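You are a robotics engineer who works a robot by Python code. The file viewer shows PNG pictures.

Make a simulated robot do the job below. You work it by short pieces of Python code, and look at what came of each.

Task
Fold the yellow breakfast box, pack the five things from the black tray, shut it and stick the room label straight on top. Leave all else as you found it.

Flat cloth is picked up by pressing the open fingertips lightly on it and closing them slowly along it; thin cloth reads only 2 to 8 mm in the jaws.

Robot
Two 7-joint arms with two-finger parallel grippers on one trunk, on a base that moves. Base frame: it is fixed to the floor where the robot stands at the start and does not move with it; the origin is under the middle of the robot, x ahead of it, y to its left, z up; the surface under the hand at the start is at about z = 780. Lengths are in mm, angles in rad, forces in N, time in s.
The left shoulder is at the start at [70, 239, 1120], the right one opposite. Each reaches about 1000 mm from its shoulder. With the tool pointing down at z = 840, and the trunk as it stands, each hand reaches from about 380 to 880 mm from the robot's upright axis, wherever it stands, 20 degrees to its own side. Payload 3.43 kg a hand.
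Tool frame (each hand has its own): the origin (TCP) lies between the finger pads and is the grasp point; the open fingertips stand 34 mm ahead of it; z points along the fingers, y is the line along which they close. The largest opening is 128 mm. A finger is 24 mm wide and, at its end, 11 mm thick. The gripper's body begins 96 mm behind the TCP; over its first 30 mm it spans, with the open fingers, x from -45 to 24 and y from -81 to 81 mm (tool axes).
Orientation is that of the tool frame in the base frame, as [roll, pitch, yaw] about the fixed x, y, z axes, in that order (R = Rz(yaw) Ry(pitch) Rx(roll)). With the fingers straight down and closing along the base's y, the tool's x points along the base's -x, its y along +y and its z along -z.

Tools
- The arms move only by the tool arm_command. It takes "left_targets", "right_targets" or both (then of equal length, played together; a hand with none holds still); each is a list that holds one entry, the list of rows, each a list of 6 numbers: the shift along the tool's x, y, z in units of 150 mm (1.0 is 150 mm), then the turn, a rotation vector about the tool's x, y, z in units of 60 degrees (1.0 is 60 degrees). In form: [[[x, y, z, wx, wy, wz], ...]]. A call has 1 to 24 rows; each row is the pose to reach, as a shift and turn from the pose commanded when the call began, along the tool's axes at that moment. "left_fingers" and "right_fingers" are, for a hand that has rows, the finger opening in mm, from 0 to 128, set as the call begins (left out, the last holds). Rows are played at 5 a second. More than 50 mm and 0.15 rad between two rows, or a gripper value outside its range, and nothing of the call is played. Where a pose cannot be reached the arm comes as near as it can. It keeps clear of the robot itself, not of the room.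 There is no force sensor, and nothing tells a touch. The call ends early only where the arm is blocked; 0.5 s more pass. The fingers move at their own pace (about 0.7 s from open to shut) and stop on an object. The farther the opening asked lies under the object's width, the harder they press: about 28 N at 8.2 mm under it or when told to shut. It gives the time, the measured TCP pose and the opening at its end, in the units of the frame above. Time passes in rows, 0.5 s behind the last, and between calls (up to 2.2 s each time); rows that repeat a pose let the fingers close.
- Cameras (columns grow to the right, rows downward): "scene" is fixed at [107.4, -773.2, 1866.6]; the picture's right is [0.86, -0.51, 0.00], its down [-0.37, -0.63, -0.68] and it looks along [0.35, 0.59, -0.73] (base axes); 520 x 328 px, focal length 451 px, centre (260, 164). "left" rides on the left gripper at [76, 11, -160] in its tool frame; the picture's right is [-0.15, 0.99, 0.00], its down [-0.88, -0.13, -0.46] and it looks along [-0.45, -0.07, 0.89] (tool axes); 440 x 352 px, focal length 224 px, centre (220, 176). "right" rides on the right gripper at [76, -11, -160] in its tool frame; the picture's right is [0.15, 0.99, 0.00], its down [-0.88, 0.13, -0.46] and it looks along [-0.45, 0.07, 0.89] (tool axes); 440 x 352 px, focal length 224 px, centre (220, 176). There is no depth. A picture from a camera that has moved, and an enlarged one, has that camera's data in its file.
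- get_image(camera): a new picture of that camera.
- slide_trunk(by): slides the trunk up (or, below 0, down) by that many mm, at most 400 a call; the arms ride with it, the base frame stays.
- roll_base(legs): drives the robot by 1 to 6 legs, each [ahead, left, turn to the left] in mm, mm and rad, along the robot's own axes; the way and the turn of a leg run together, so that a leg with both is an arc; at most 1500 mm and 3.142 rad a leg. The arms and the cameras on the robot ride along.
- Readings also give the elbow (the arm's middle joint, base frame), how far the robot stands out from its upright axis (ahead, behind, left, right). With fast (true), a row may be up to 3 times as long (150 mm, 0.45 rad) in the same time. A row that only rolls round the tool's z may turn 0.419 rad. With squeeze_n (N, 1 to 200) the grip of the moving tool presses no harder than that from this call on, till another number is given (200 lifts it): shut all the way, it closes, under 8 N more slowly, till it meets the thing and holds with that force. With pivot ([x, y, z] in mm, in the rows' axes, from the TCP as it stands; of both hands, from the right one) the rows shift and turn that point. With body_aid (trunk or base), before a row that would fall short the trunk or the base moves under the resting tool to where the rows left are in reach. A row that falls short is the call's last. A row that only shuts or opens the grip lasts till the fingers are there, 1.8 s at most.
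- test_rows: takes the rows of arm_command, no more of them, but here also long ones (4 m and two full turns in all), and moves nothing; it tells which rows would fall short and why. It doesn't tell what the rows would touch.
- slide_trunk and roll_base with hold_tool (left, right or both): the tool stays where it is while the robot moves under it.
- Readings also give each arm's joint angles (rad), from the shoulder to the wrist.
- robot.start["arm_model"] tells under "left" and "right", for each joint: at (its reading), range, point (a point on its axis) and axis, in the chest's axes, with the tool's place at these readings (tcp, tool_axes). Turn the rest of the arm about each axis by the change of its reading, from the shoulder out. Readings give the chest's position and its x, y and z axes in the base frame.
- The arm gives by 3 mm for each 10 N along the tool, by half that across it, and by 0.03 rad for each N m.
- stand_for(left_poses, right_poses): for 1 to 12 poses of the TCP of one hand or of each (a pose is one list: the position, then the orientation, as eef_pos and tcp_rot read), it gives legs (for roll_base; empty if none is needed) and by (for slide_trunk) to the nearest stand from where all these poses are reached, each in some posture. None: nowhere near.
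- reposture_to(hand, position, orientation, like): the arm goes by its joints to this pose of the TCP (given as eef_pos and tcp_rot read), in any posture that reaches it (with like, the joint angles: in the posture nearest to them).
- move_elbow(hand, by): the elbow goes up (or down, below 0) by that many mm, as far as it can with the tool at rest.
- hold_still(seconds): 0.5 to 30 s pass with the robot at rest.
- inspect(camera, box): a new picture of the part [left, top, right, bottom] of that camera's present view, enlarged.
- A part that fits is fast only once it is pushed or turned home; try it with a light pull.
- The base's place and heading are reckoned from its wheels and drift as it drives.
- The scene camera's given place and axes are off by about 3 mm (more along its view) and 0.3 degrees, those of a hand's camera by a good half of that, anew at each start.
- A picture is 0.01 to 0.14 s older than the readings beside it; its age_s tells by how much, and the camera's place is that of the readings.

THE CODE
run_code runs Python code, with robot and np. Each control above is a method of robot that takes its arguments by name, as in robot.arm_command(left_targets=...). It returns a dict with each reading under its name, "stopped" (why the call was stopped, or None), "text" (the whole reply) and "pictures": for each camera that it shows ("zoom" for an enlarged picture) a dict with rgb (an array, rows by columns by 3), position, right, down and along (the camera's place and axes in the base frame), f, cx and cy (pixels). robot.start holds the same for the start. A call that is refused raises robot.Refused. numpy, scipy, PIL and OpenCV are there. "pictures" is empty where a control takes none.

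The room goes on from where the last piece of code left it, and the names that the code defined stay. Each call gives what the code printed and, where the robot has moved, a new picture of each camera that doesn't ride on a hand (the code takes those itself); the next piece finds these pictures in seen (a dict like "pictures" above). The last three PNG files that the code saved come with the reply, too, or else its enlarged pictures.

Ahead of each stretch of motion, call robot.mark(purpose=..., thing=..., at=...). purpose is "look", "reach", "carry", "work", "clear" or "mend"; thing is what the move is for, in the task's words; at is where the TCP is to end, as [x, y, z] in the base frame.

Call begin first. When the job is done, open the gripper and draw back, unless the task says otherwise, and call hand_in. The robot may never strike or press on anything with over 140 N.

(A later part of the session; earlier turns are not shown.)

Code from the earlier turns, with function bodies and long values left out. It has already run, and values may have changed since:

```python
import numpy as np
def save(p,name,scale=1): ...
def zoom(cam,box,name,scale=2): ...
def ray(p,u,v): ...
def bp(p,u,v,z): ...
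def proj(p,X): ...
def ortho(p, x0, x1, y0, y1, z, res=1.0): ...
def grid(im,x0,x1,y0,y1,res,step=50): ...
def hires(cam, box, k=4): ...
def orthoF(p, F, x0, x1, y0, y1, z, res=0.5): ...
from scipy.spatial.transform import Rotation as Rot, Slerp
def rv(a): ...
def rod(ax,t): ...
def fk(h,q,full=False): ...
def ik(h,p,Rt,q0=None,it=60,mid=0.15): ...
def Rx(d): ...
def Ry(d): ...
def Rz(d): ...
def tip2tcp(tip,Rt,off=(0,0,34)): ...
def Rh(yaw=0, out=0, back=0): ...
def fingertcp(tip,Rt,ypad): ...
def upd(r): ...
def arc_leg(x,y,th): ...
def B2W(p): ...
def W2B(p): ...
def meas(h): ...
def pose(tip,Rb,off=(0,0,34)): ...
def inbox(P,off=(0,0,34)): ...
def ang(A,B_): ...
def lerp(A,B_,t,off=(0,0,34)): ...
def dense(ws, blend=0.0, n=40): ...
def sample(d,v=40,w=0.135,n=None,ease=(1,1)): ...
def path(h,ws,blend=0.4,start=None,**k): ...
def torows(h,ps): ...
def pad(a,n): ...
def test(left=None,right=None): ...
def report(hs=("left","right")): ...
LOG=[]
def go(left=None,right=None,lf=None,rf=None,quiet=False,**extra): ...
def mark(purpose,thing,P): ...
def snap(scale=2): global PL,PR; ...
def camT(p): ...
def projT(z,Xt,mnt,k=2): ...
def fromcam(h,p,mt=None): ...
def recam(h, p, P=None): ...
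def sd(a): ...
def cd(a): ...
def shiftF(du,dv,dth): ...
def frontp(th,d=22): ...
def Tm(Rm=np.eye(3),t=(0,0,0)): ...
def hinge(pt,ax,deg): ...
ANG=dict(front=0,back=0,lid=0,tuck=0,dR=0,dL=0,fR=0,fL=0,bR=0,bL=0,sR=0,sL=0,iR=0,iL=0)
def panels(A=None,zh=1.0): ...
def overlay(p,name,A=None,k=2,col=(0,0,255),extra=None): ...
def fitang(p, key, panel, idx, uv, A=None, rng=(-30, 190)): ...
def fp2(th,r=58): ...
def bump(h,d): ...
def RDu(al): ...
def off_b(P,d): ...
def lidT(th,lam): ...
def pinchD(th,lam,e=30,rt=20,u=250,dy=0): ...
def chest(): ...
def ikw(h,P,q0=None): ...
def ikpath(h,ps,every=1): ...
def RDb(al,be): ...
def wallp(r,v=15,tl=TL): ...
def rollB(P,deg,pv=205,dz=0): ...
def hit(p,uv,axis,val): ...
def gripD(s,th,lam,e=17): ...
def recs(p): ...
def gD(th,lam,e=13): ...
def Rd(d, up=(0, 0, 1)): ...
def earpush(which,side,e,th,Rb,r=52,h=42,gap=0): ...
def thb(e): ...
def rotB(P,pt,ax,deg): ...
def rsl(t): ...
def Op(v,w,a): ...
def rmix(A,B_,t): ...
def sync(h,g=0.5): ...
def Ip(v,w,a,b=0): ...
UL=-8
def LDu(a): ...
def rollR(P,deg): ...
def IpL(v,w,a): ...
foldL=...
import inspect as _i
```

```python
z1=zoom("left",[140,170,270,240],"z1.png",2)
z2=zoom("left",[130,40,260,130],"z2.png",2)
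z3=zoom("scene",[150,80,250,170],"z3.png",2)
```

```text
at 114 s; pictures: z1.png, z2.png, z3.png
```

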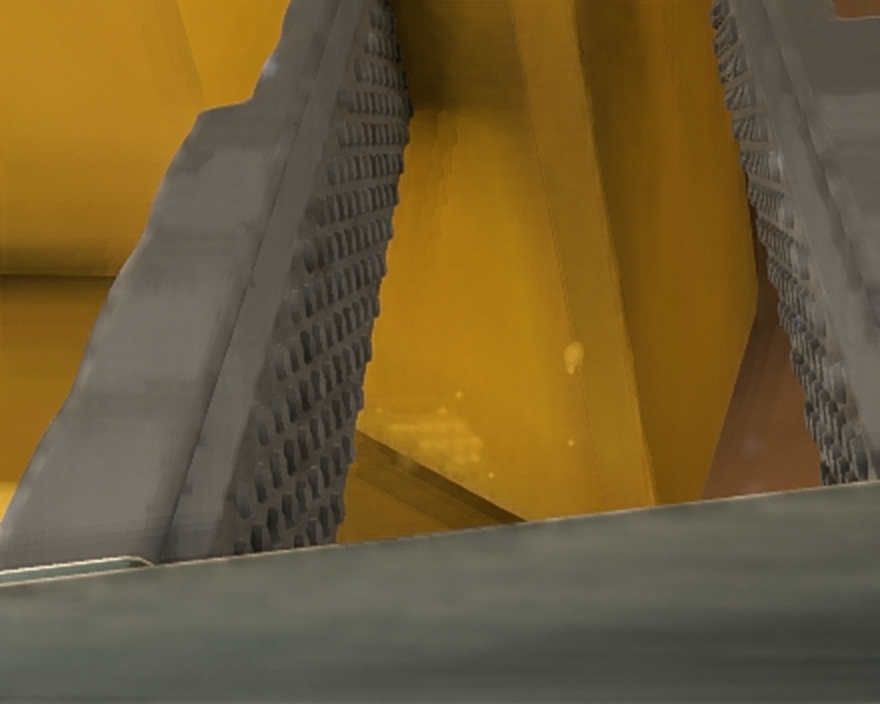

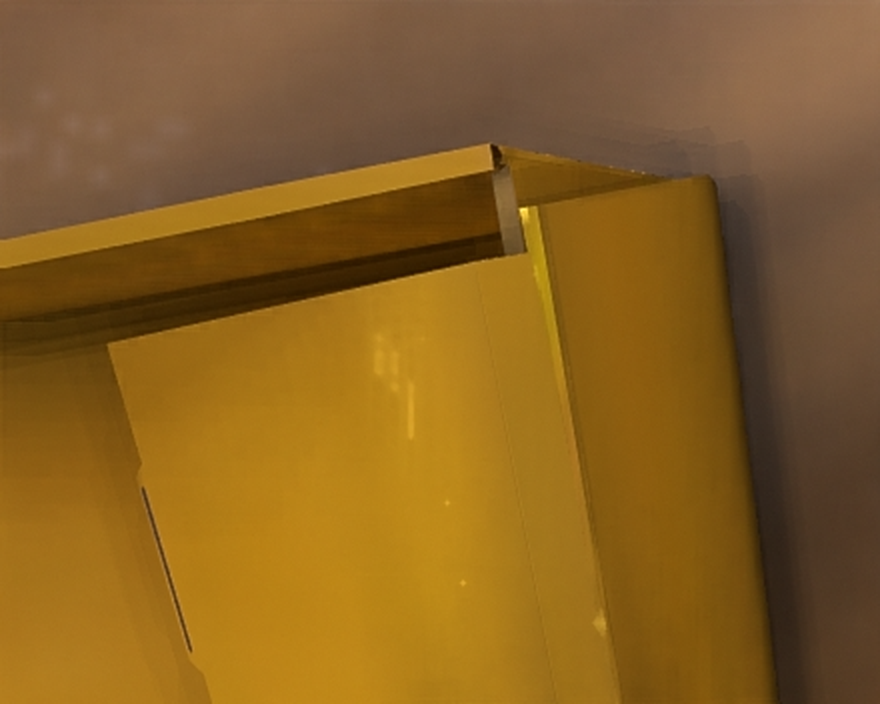

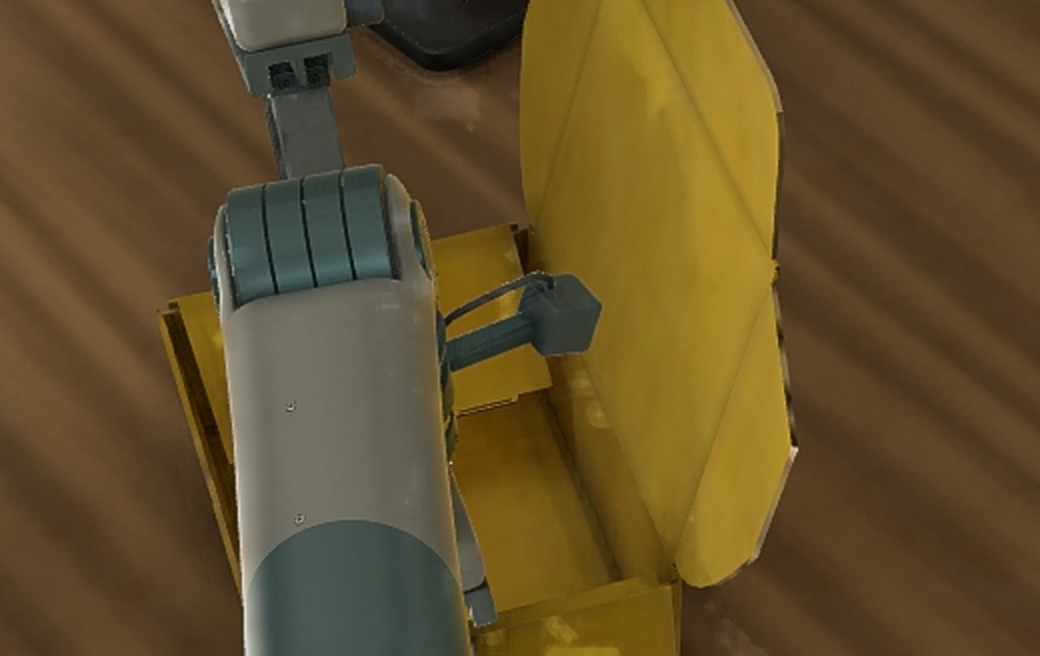

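```python
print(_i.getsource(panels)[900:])
Pm=meas("left")
q=recam("left",z2,Pm)
for nm,uv,u in (("outer top",(540,207),-81),("outer bot",(714,178),-81),("bridge/inner",(478,262),-76),("bridge/outer",(535,253),-76),("inner free",(108,344),-76),("front wall top",(494,146),-90)):
    print(nm,hit(q,(uv[0]/2,uv[1]/2),0,u).round(1))
print(z2["rgb"].shape)
```

```text
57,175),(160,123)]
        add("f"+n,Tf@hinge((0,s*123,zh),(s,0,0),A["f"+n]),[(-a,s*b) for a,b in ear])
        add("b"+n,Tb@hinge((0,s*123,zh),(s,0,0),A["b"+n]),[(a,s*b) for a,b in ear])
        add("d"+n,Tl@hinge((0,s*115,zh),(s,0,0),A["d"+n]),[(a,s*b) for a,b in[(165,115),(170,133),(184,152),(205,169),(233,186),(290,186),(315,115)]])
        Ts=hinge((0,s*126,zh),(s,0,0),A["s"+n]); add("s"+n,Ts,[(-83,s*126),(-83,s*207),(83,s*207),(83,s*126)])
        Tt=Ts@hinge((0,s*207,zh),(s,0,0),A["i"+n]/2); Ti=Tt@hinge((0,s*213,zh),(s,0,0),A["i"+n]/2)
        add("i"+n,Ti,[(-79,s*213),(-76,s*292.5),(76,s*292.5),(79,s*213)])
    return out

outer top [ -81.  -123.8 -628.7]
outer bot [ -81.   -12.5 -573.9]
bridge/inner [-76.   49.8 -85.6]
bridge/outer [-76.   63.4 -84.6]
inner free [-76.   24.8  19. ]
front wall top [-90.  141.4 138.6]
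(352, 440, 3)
at 114 s; pictures: none, as the robot has not moved
```

```python
ANG.update(front=84,back=84,lid=-6,fR=90,bR=90,fL=88,bL=88,sR=90,iR=180,sL=90,iL=115)
q=recam("left",PL,Pm)
print(W2B(q["position"]).round(1))
print(fitang(q,"sL","sL",1,(417/2,127/2)))
print(fitang(q,"iL","iL",1,(292/2,167/2)))
overlay(q,"o.png",k=3)
```

```text
[-86.5 183.  250.3]
(np.float64(92.0), np.float64(4.2))
(np.float64(114.0), np.float64(2.2))
at 114 s; pictures: o.png
```

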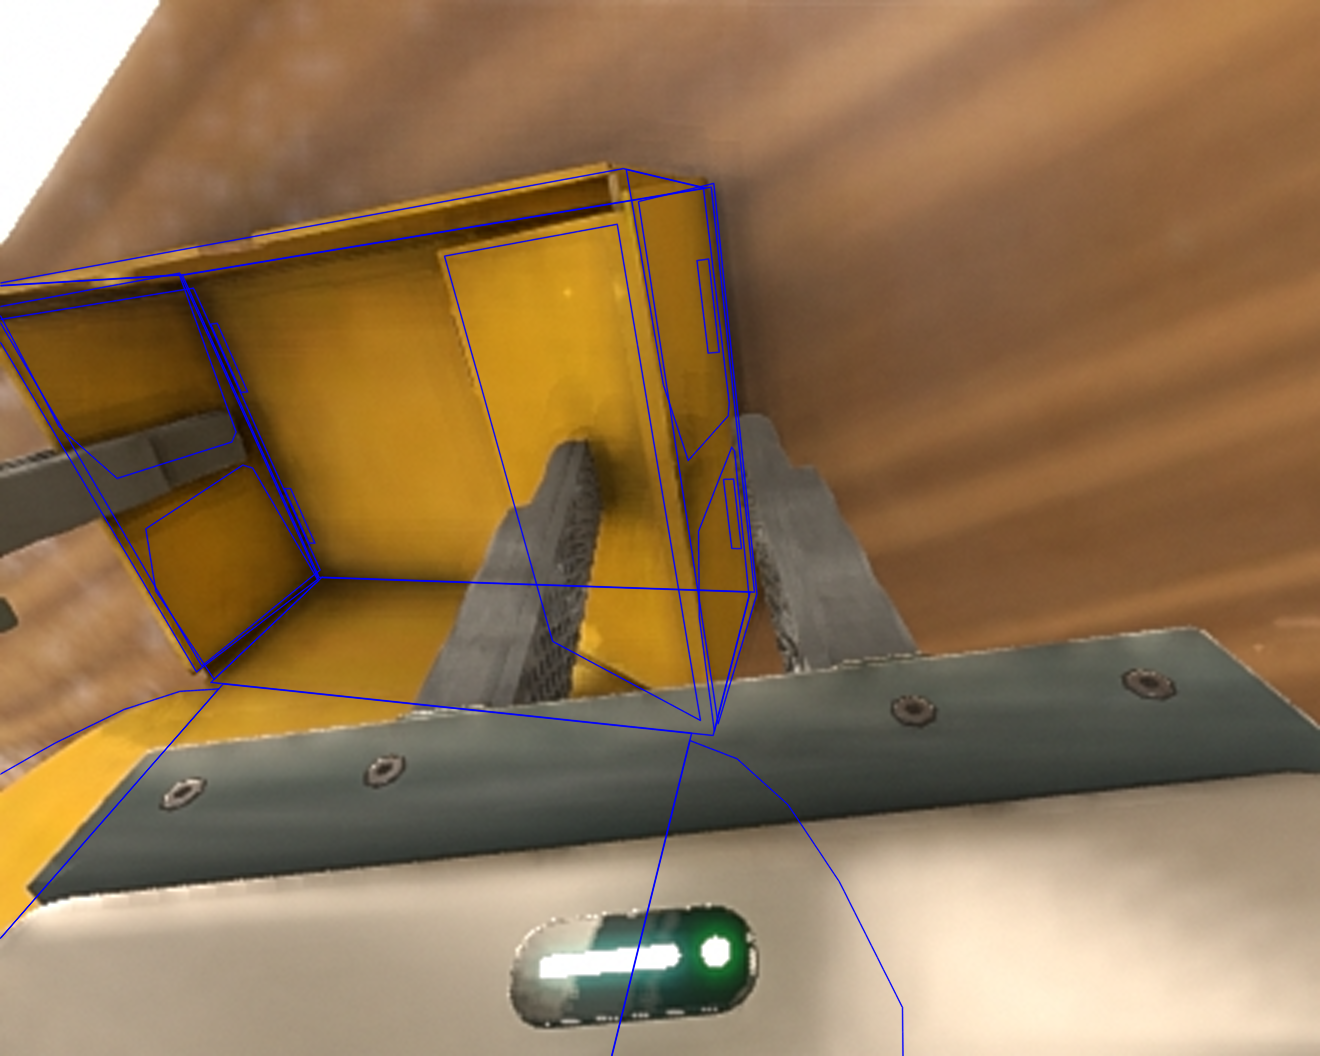

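```python
go(left=foldL[6:7],lf=42); snap()
q=recam("left",PL,meas("left")); overlay(q,"o.png",A=dict(iL=135),k=2)
```

```text
EXTRA: ["left joints allow a turn about the tool's z of: [1.396, -4.538]"]
left tip [ -7.9 117.2  58.6] meas-cmd [ 0.  -3.7  4.2] rot [-0.01  -0.002 -0.007] open 42.4 q [ 1.57  0.71 -1.76  2.17 -1.68  1.23 -1.6 ]
right tip [ -11.4 -122.3   20.5] meas-cmd [-0.7  0.   1.5] rot [ 0.001 -0.002 -0.002] open 9.0 q [ 1.25  0.61 -1.45  2.13 -1.92  1.64  1.4 ]
at 115 s; pictures: scene, l.png, r.png, o.png
```

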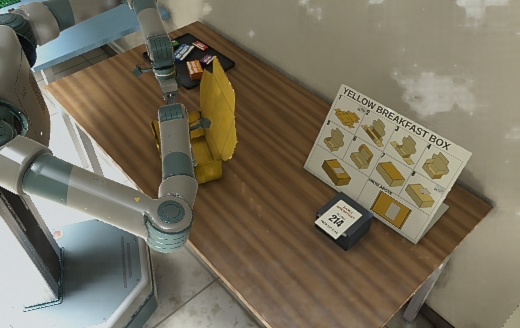

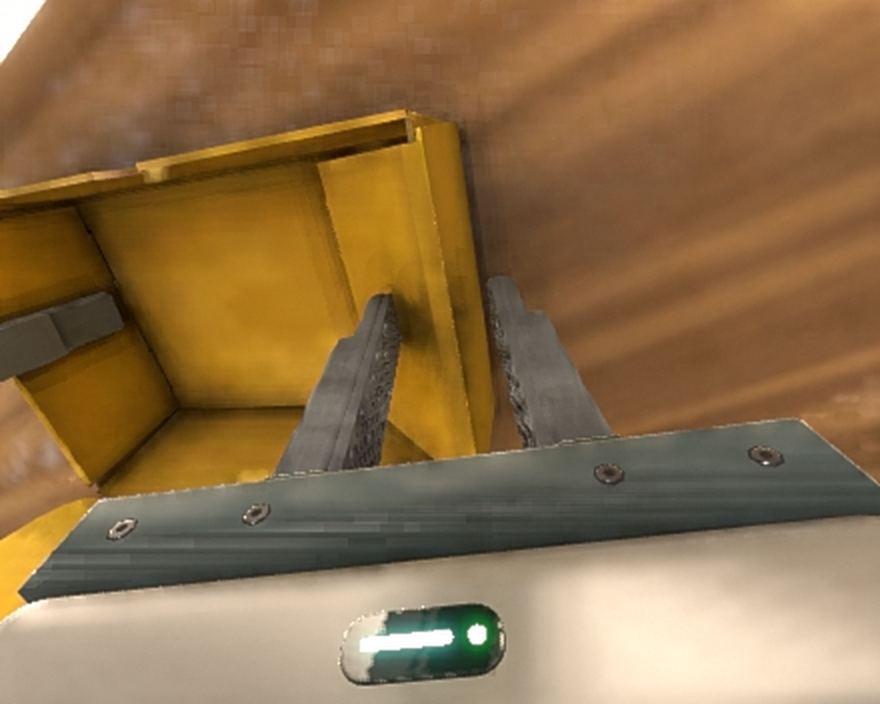

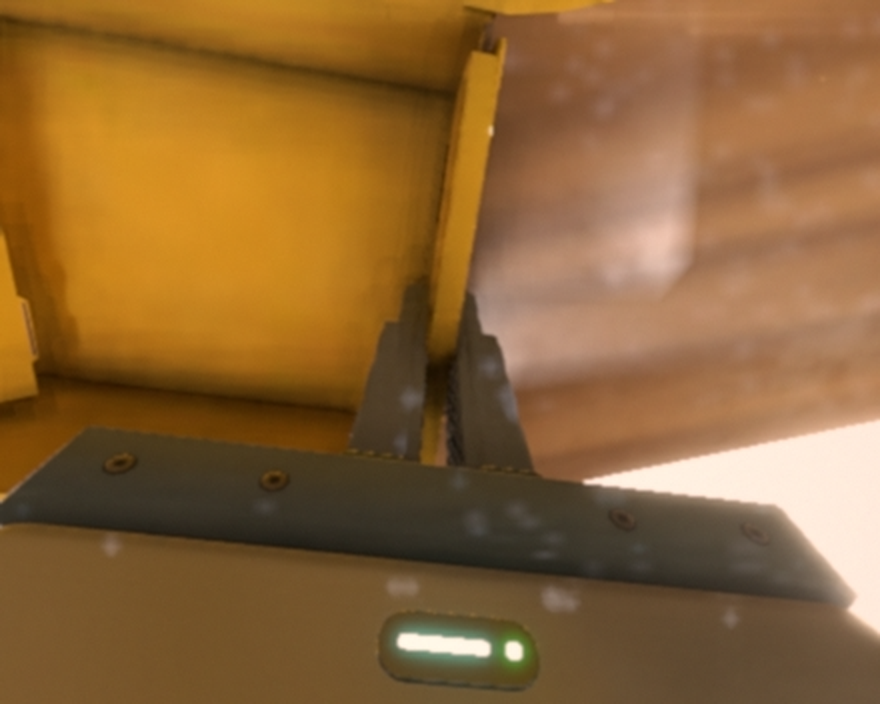

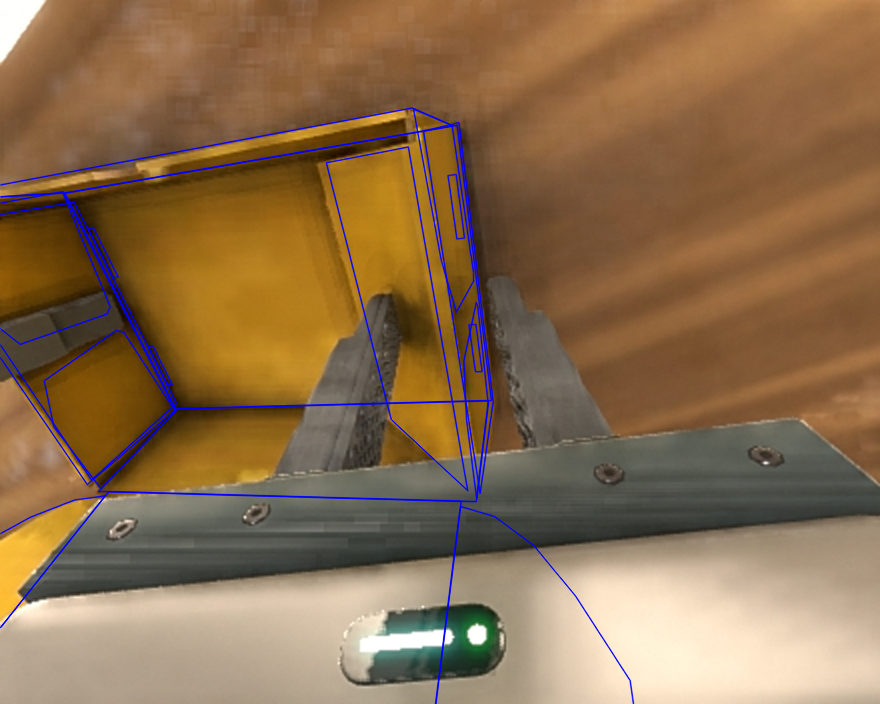

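```python
go(left=path("left",[foldL[7],foldL[8]],v=14,blend=0.4),lf=42); snap()
q=recam("left",PL,meas("left")); overlay(q,"o.png",A=dict(iL=160),k=2)
```

```text
EXTRA: ["left joints allow a turn about the tool's z of: [1.396, -4.538]"]
left tip [ -8.6 120.4  24. ] meas-cmd [-0.6 -1.5  2. ] rot [-0.004 -0.001 -0.007] open 42.0 q [ 1.57  0.58 -1.84  2.11 -1.72  1.34 -1.51]
right tip [ -11.4 -122.2   20.5] meas-cmd [-0.7  0.1  1.5] rot [ 0.001 -0.002 -0.   ] open 9.0 q [ 1.25  0.61 -1.45  2.13 -1.92  1.64  1.4 ]
at 117 s; pictures: scene, l.png, r.png, o.png
```

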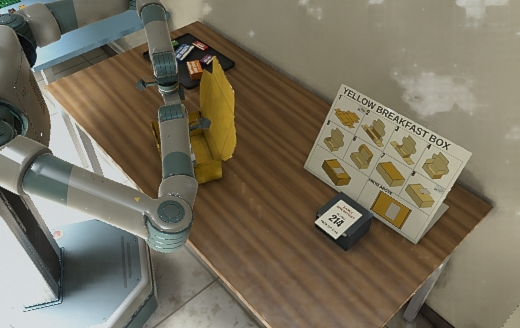

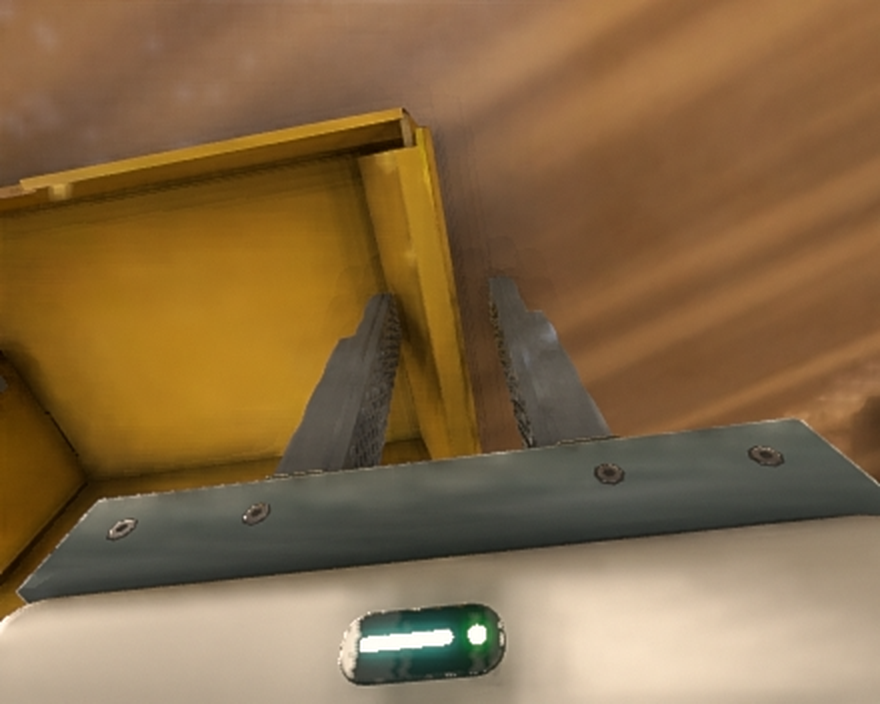

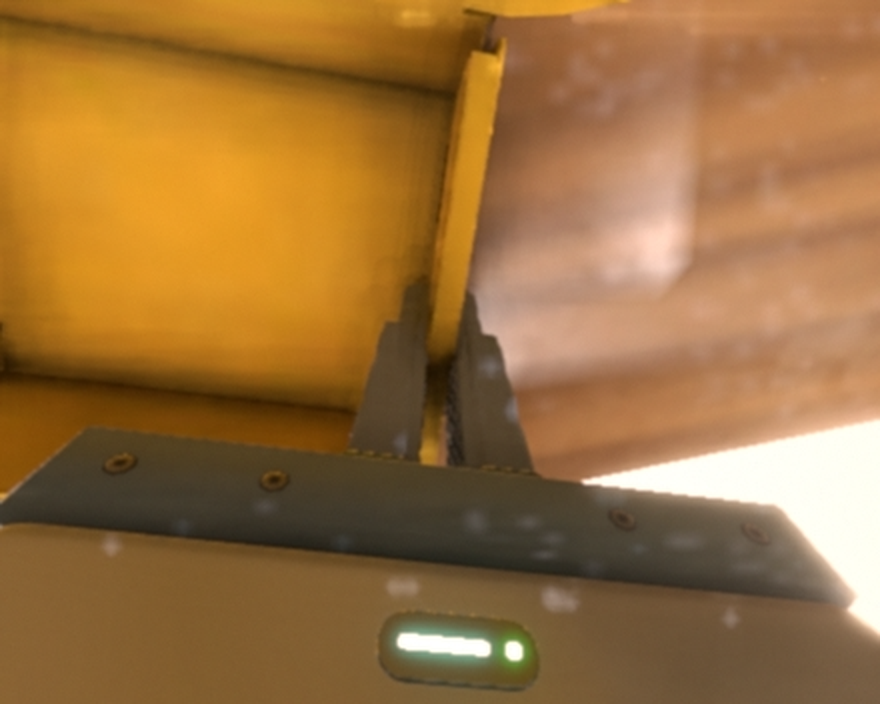

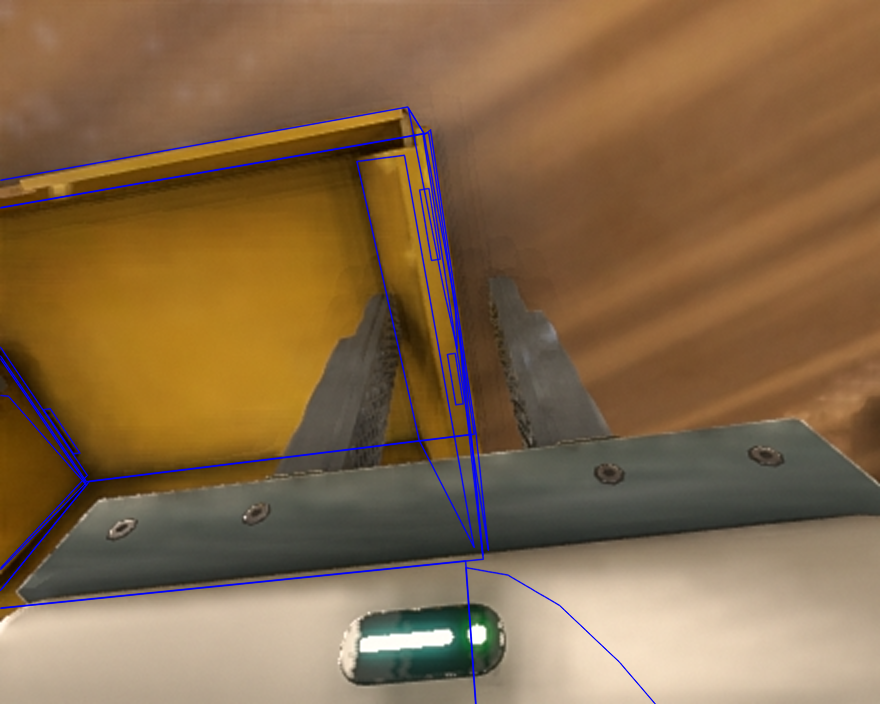

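```python
GL=pose((UL,122,22),LDu(0)); GLd=pose((UL,122,16),LDu(0))
mark("work","yellow breakfast box: press the left inner wall out and down",GLd)
go(left=[GL,GL,GL],lf=0)
go(left=[lerp(GL,GLd,.6),GLd],lf=0); snap()
```

```text
EXTRA: ["left joints allow a turn about the tool's z of: [1.396, -4.538]"]
left tip [ -8.8 123.6  25.6] meas-cmd [-0.7  1.6  3.6] rot [0.002 0.002 0.004] open 8.6 q [ 1.58  0.58 -1.84  2.11 -1.71  1.34 -1.51]
right tip [ -11.5 -121.9   20.4] meas-cmd [-0.8  0.5  1.4] rot [-0.003 -0.003  0.002] open 9.0 q [ 1.25  0.61 -1.45  2.13 -1.92  1.64  1.4 ]
EXTRA: ["left joints allow a turn about the tool's z of: [1.396, -4.538]"]
left tip [ -8.8 123.6  25.6] meas-cmd [-0.7  1.5  9.6] rot [0.004 0.002 0.002] open 8.6 q [ 1.57  0.57 -1.84  2.11 -1.71  1.34 -1.51]
right tip [ -11.6 -121.9   20.4] meas-cmd [-0.9  0.5  1.4] rot [-0.003 -0.003 -0.   ] open 9.0 q [ 1.25  0.61 -1.45  2.13 -1.92  1.64  1.4 ]
at 118 s; pictures: scene, l.png, r.png
```

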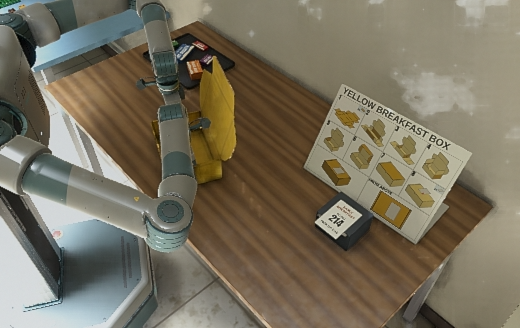

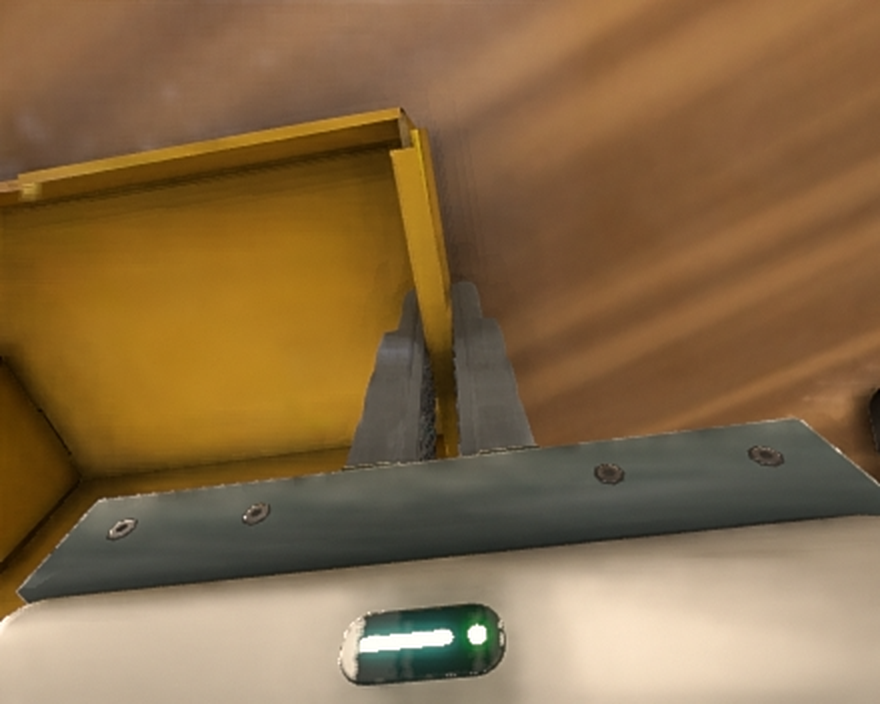

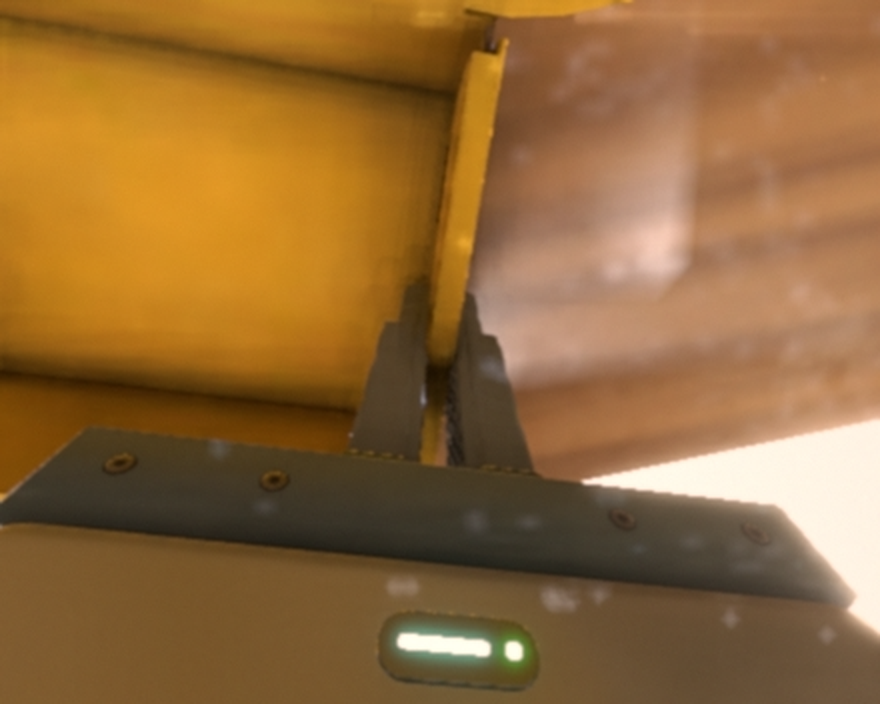

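```python
GLu=pose((UL,121,40),LDu(0))
mark("clear","yellow breakfast box: left wall",GLu)
go(left=[pose((UL,123,22),LDu(0)),pose((UL,122,28),LDu(0)),GLu],lf=44); snap()
z1=zoom("left",[150,50,270,230],"z1.png",2)
```

```text
EXTRA: ["left joints allow a turn about the tool's z of: [1.396, -4.538]"]
left tip [ -9.1 120.5  42.1] meas-cmd [-1.1 -0.5  2.1] rot [-0.002  0.    -0.003] open 44.1 q [ 1.6   0.58 -1.82  2.12 -1.68  1.36 -1.51]
right tip [ -11.2 -121.9   20.4] meas-cmd [-0.6  0.4  1.4] rot [ 0.002 -0.004 -0.001] open 9.0 q [ 1.25  0.61 -1.45  2.13 -1.92  1.64  1.4 ]
at 120 s; pictures: scene, l.png, r.png, z1.png
```

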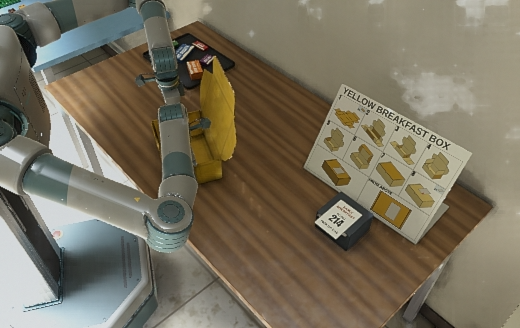

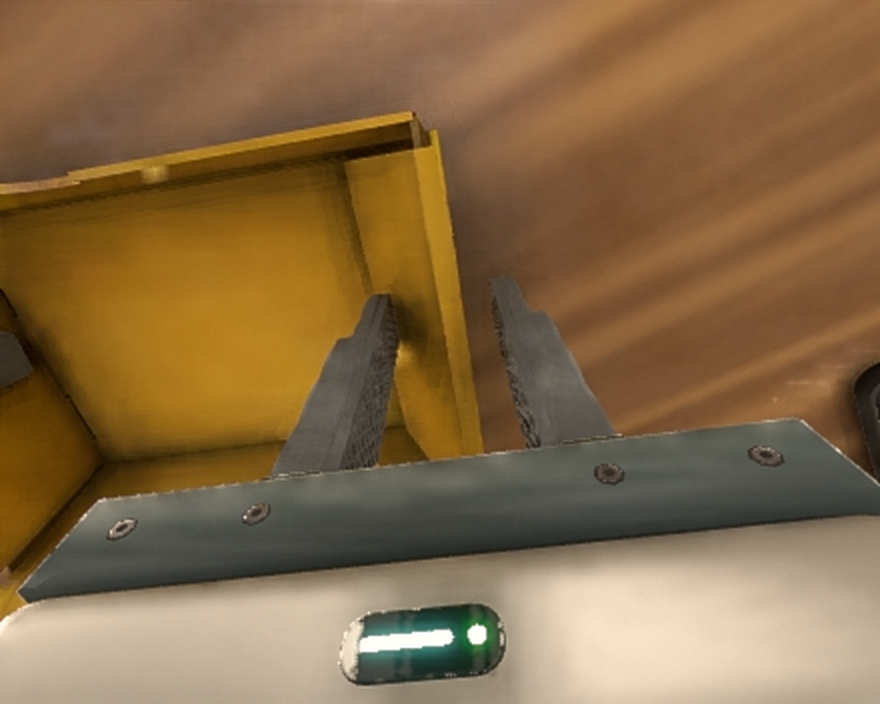

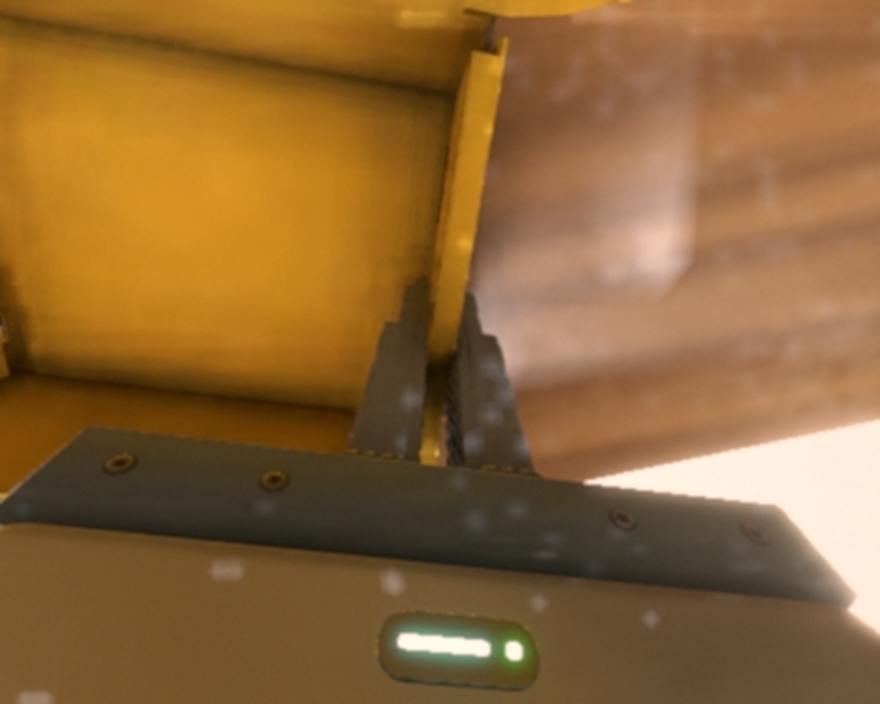

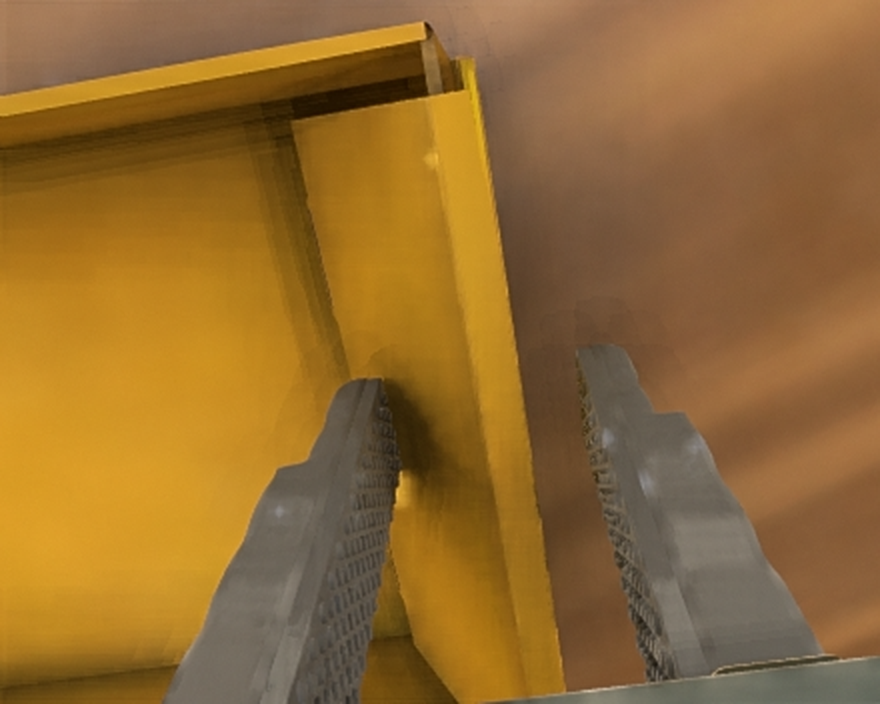

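```python
print(len(LOG)); print(LOG[-1][:1500])
```

```text
50
time_s: 119.9
left_eef_pos: [445.7, 356.9, 856.1]
left_tcp_rot: [-3.14, 0.0, 2.939]
left_opening: 44.1
left_joint angles: [1.599, 0.578, -1.822, 2.119, -1.679, 1.358, -1.511]
left_elbow: [496.3, 685.7, 1168.2]
right_eef_pos: [392.6, 120.2, 834.3]
right_tcp_rot: [-3.14, -0.091, -0.197]
right_opening: 9.0
right_joint angles: [1.246, 0.609, -1.447, 2.133, -1.925, 1.639, 1.405]
right_elbow: [223.3, -178.9, 1049.2]
left joints allow a turn about the tool's z of: [1.396, -4.538]
trunk travel left (down, up): [-648.0, 292.0]
robot x, y, heading: [-56.6, 377.6, -0.283]
stands out: [587.0, 299.0, 522.0, 529.0]
chest position: [-53.3, 377.2, 1164.9]
chest axes: [[0.9609, -0.2768, -0.0037], [0.2768, 0.9609, 0.0], [0.0036, -0.001, 1.0]]
at 120 s; pictures: none, as the robot has not moved
```

```python
import json
def parse(t):
    d={}
    for l in t.split("\n"):
        if ": " in l:
            k,v=l.split(": ",1)
            try: d[k]=json.loads(v)
            except: pass
    return d
for i,t in enumerate(LOG):
    if i<28: continue
    d=parse(t); out=[i,d["time_s"]]
    for h in("right","left"):
        R=Rot.from_euler("xyz",d[h+"_tcp_rot"]).as_matrix(); tip,Rb=inbox((np.array(d[h+"_eef_pos"]),R))
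        out+=[h[0],tip.round(1),Rb[:,2].round(2),d[h+"_opening"]]
    print(*out)
```

```text
28 88.1 r [  -8.3 -106.8   79. ] [ 0.    0.45 -0.89] 42.3 l [ 40.9 184.9  74.8] [-0.24 -0.87 -0.43] 0.0
29 91.1 r [  -8.3 -107.2   78.7] [ 0.    0.45 -0.89] 42.4 l [  5.3 142.3 103.6] [ 0.04 -0.   -1.  ] 104.3
30 92.4 r [  -8.8 -113.9   79. ] [ 0.01  0.44 -0.9 ] 42.4 l [  4.9 146.   83.4] [ 0.04 -0.   -1.  ] 103.9
31 93.2 r [  -8.2 -113.9   79.2] [ 0.01  0.44 -0.9 ] 42.1 l [ -0.3 144.6  77.9] [ 0.01  0.   -1.  ] 71.0
32 94.4 r [  -7.4 -116.8   65. ] [ 0.07  0.25 -0.97] 42.2 l [ -0.6 144.5  77.8] [ 0. -0. -1.] 71.0
33 95.5 r [  -7.6 -118.4   43.9] [ 0.09  0.02 -1.  ] 41.9 l [ -0.6 144.6  77.8] [ 0. -0. -1.] 71.0
34 96.5 r [  -8.2 -119.    22. ] [ 0.09  0.   -1.  ] 42.3 l [ -0.6 144.6  77.8] [ 0. -0. -1.] 71.0
35 97.5 r [ -10.  -122.3   23.7] [ 0.09 -0.   -1.  ] 8.6 l [ -0.3 144.2  75.3] [ 0.  0. -1.] 71.5
36 98.1 r [ -10.  -122.3   23.6] [ 0.09 -0.01 -1.  ] 8.6 l [ -0.3 144.1  75.3] [ 0.  0. -1.] 71.5
37 99.8 r [ -11.2 -122.3   22.1] [ 0.09 -0.   -1.  ] 33.5 l [ -0.2 144.4  75.2] [ 0.  0. -1.] 71.5
38 101.7 r [ -11.6 -122.3   21.9] [ 0.09  0.   -1.  ] 9.0 l [ -2.5 187.2  42. ] [-0.01  0.   -1.  ] 72.1
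39 103.3 r [ -11.5 -122.6   19.6] [ 0.09  0.   -1.  ] 9.0 l [1.000e-01 1.031e+02 4.330e+01] [ 0.04  0.01 -1.  ] 49.8
40 104.4 r [ -11.5 -122.6   19.6] [ 0.09  0.   -1.  ] 9.0 l [-0.2 79.4 43.6] [ 0.04  0.01 -1.  ] 122.2
41 108.3 r [ -12.1 -124.1   20.5] [ 0.09  0.1  -0.99] 9.0 l [ -8.9 319.7  23.7] [ 0.   -0.92 -0.39] 50.3
42 111.8 r [ -11.5 -122.2   20.5] [ 0.09 -0.   -1.  ] 9.1 l [ -7.6 124.2  99.5] [ 0.   -0.71 -0.71] 0.1
43 113.1 r [ -11.4 -122.2   20.5] [ 0.09 -0.   -1.  ] 9.0 l [ -8.7 114.9  77.9] [-0.   -0.46 -0.89] 42.3
44 114.3 r [ -11.4 -122.2   20.4] [ 0.09 -0.   -1.  ] 9.0 l [ -9.2 117.1  68.1] [ 0.   -0.29 -0.96] 42.0
45 115.1 r [ -11.4 -122.3   20.5] [ 0.09  0.   -1.  ] 9.0 l [ -7.9 117.2  58.6] [ 0.   -0.18 -0.98] 42.4
46 116.5 r [ -11.4 -122.2   20.5] [ 0.09  0.   -1.  ] 9.0 l [ -8.6 120.4  24. ] [ 0. -0. -1.] 42.0
47 117.5 r [ -11.5 -121.9   20.4] [ 0.09 -0.   -1.  ] 9.0 l [ -8.8 123.6  25.6] [-0.  0. -1.] 8.6
48 118.2 r [ -11.6 -121.9   20.4] [ 0.09 -0.   -1.  ] 9.0 l [ -8.8 123.6  25.6] [-0.  0. -1.] 8.6
49 119.9 r [ -11.2 -121.9   20.4] [ 0.09  0.   -1.  ] 9.0 l [ -9.1 120.5  42.1] [-0. -0. -1.] 44.1
at 120 s; pictures: none, as the robot has not moved
```

```python
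W_=lambda w,v=122.5: pose((UL,v,w),LDu(0))
mark("mend","yellow breakfast box: press the left inner wall's tabs into their slots",W_(10))
go(left=[W_(36,122),W_(33),W_(31),W_(29),W_(27),W_(22),W_(16),W_(11),W_(9)],lf=0,squeeze_n=16); snap()
z1=zoom("left",[150,50,270,230],"z1.png",2)
```

```text
EXTRA: ["left joints allow a turn about the tool's z of: [1.396, -4.538]"]
left tip [ -8.5 122.9  13.1] meas-cmd [-0.5  0.5  4.1] rot [-0.003 -0.001  0.002] open 10.6 q [ 1.55  0.58 -1.84  2.1  -1.74  1.34 -1.51]
right tip [ -10.6 -121.9   20.4] meas-cmd [-0.1  0.4  1.4] rot [ 0.002 -0.006 -0.001] open 9.0 q [ 1.25  0.61 -1.45  2.13 -1.92  1.64  1.4 ]
at 122 s; pictures: scene, l.png, r.png, z1.png
```

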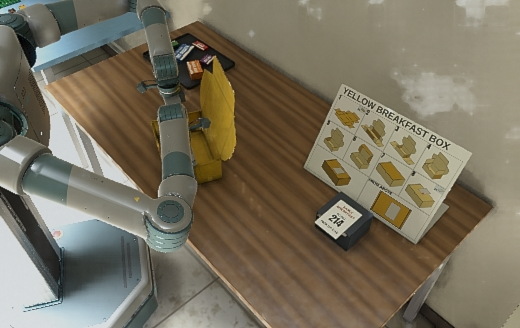

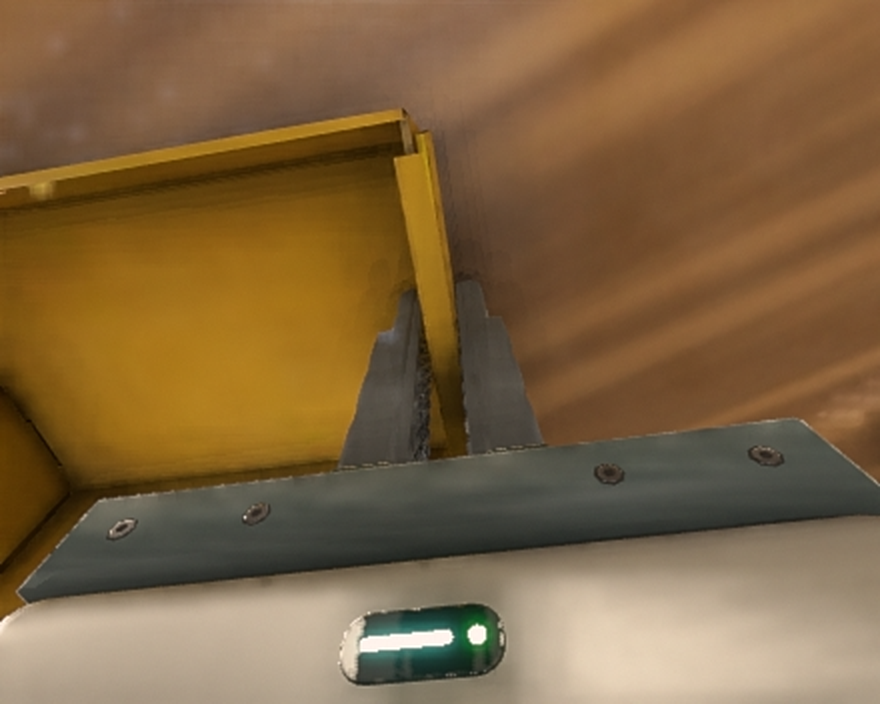

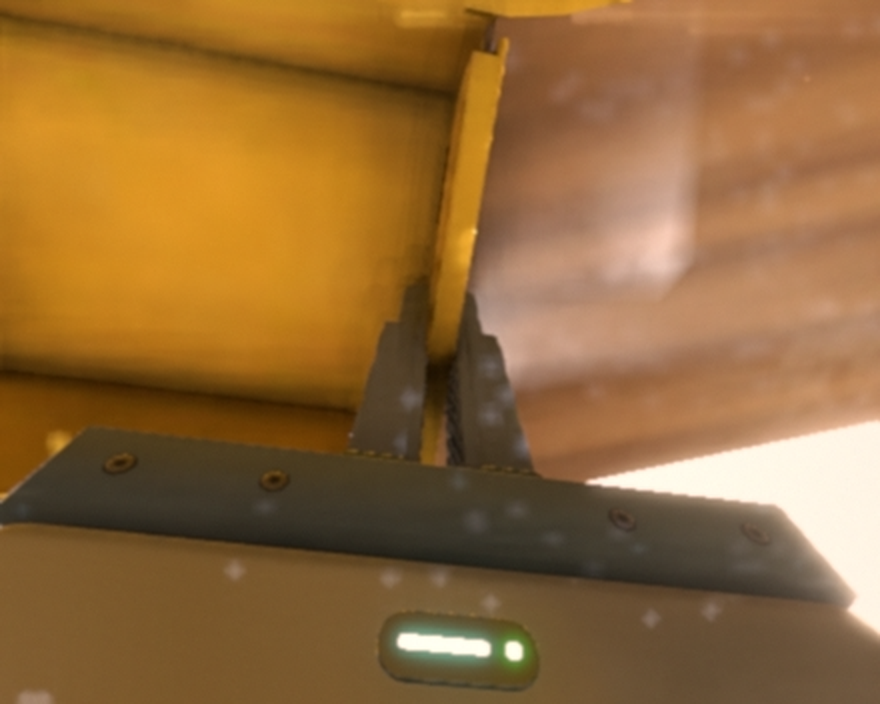

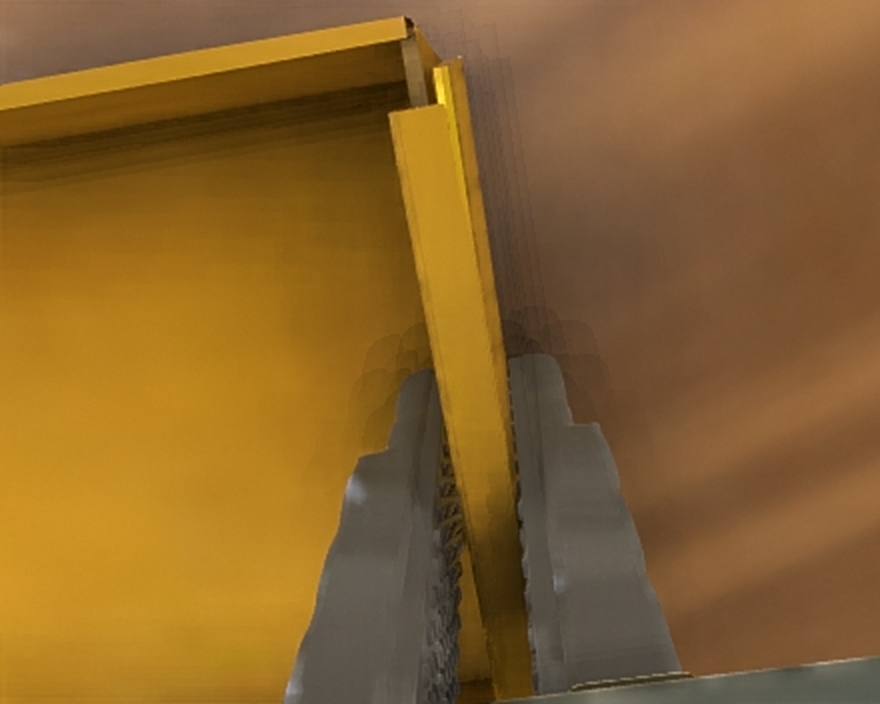

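```python
go(left=[W_(9),W_(7),W_(5.5)],lf=0,squeeze_n=200)
go(left=[W_(5.5),W_(5.5)],lf=30); snap()
z1=zoom("left",[150,50,270,230],"z1.png",2)
```

```text
EXTRA: ["left joints allow a turn about the tool's z of: [1.396, -4.538]"]
left tip [ -8.6 125.2  13.5] meas-cmd [-0.5  2.7  8. ] rot [-0.002  0.001  0.003] open 8.7 q [ 1.55  0.58 -1.84  2.1  -1.74  1.34 -1.52]
right tip [ -10.7 -122.1   20.4] meas-cmd [-0.1  0.1  1.4] rot [ 0.002 -0.006 -0.001] open 9.0 q [ 1.24  0.61 -1.45  2.13 -1.93  1.64  1.4 ]
EXTRA: ["left joints allow a turn about the tool's z of: [1.396, -4.538]"]
left tip [ -8.3 123.    6. ] meas-cmd [-0.1  0.6  0.5] rot [-0.002  0.005  0.001] open 29.6 q [ 1.54  0.58 -1.85  2.1  -1.75  1.33 -1.51]
right tip [ -10.7 -122.1   20.4] meas-cmd [-0.1  0.1  1.4] rot [ 0.002 -0.006 -0.001] open 9.0 q [ 1.25  0.61 -1.45  2.13 -1.92  1.64  1.41]
at 124 s; pictures: scene, l.png, r.png, z1.png
```

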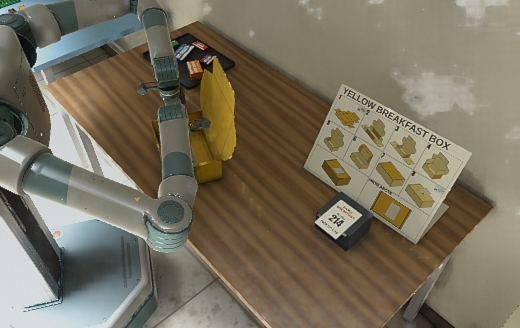

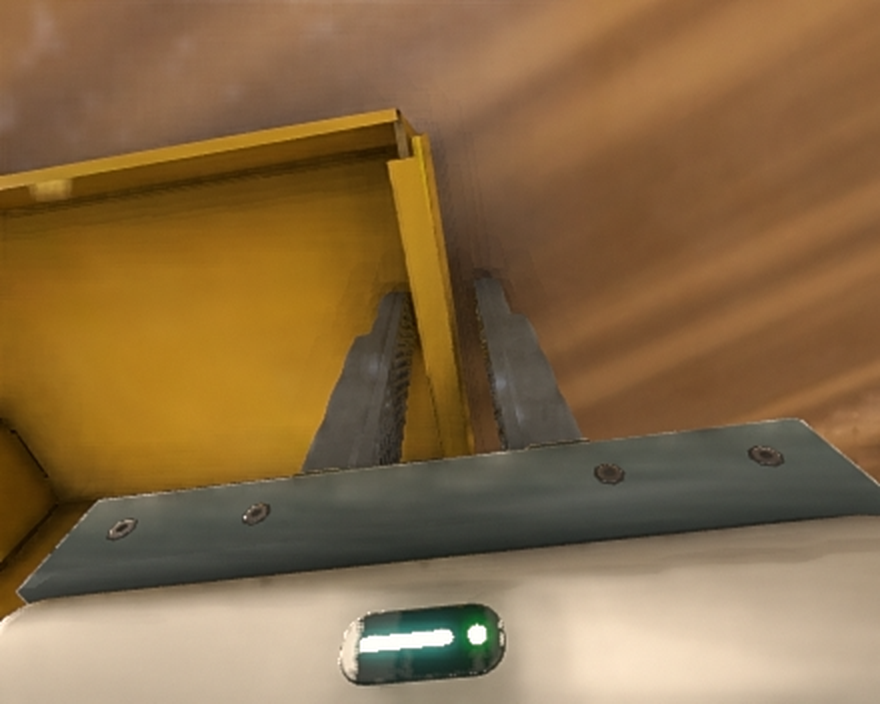

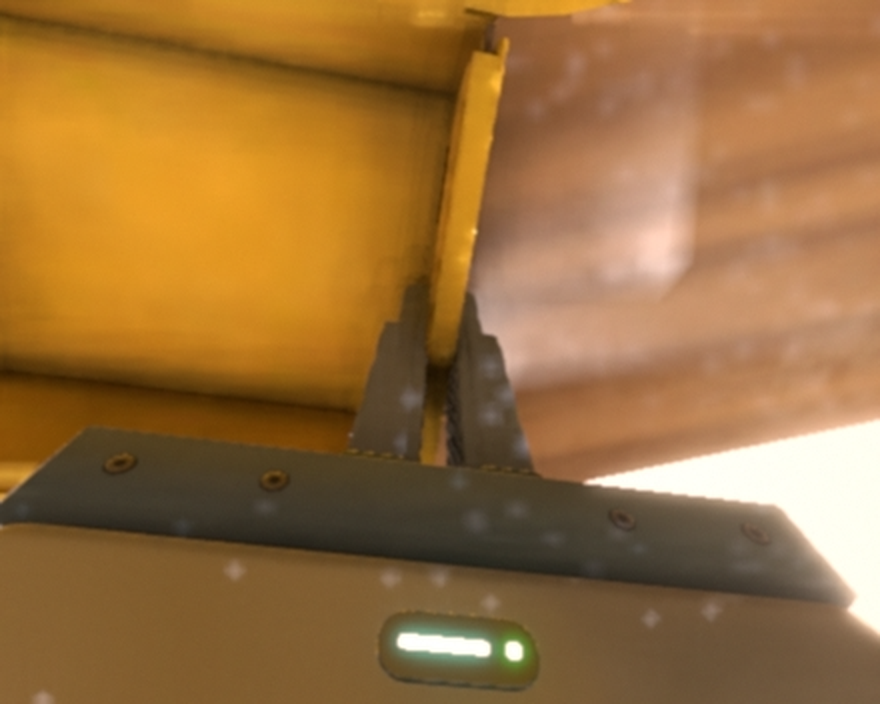

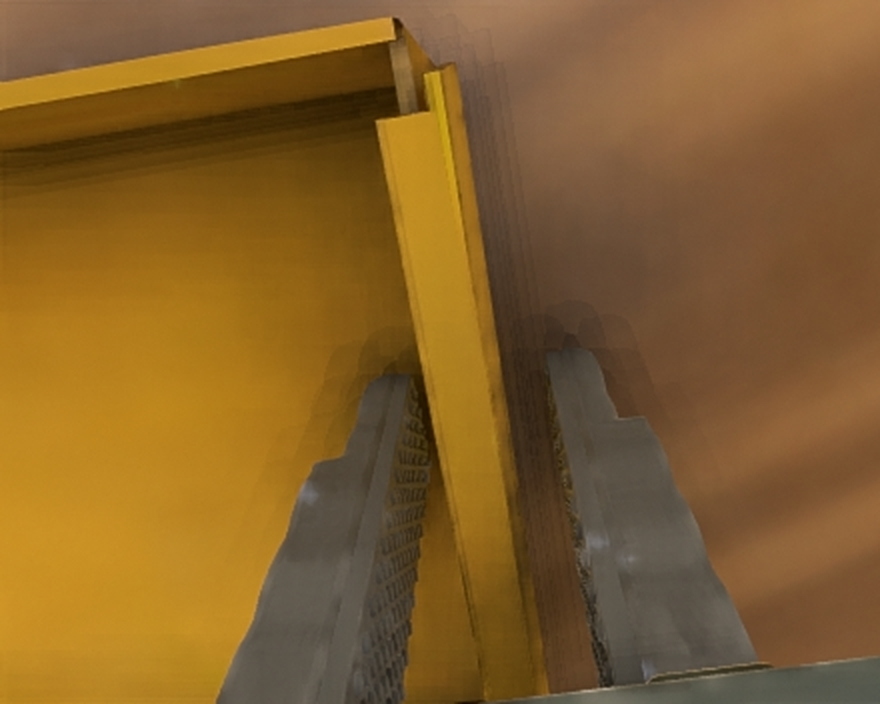

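```python
z3=zoom("scene",[170,100,220,140],"z3.png",2)
z4=zoom("right",[0,90,90,230],"z4.png",2)
q=recs(z3); overlay(q,"o.png",A=dict(iL=180),k=2)
```

```text
at 124 s; pictures: z3.png, z4.png, o.png
```

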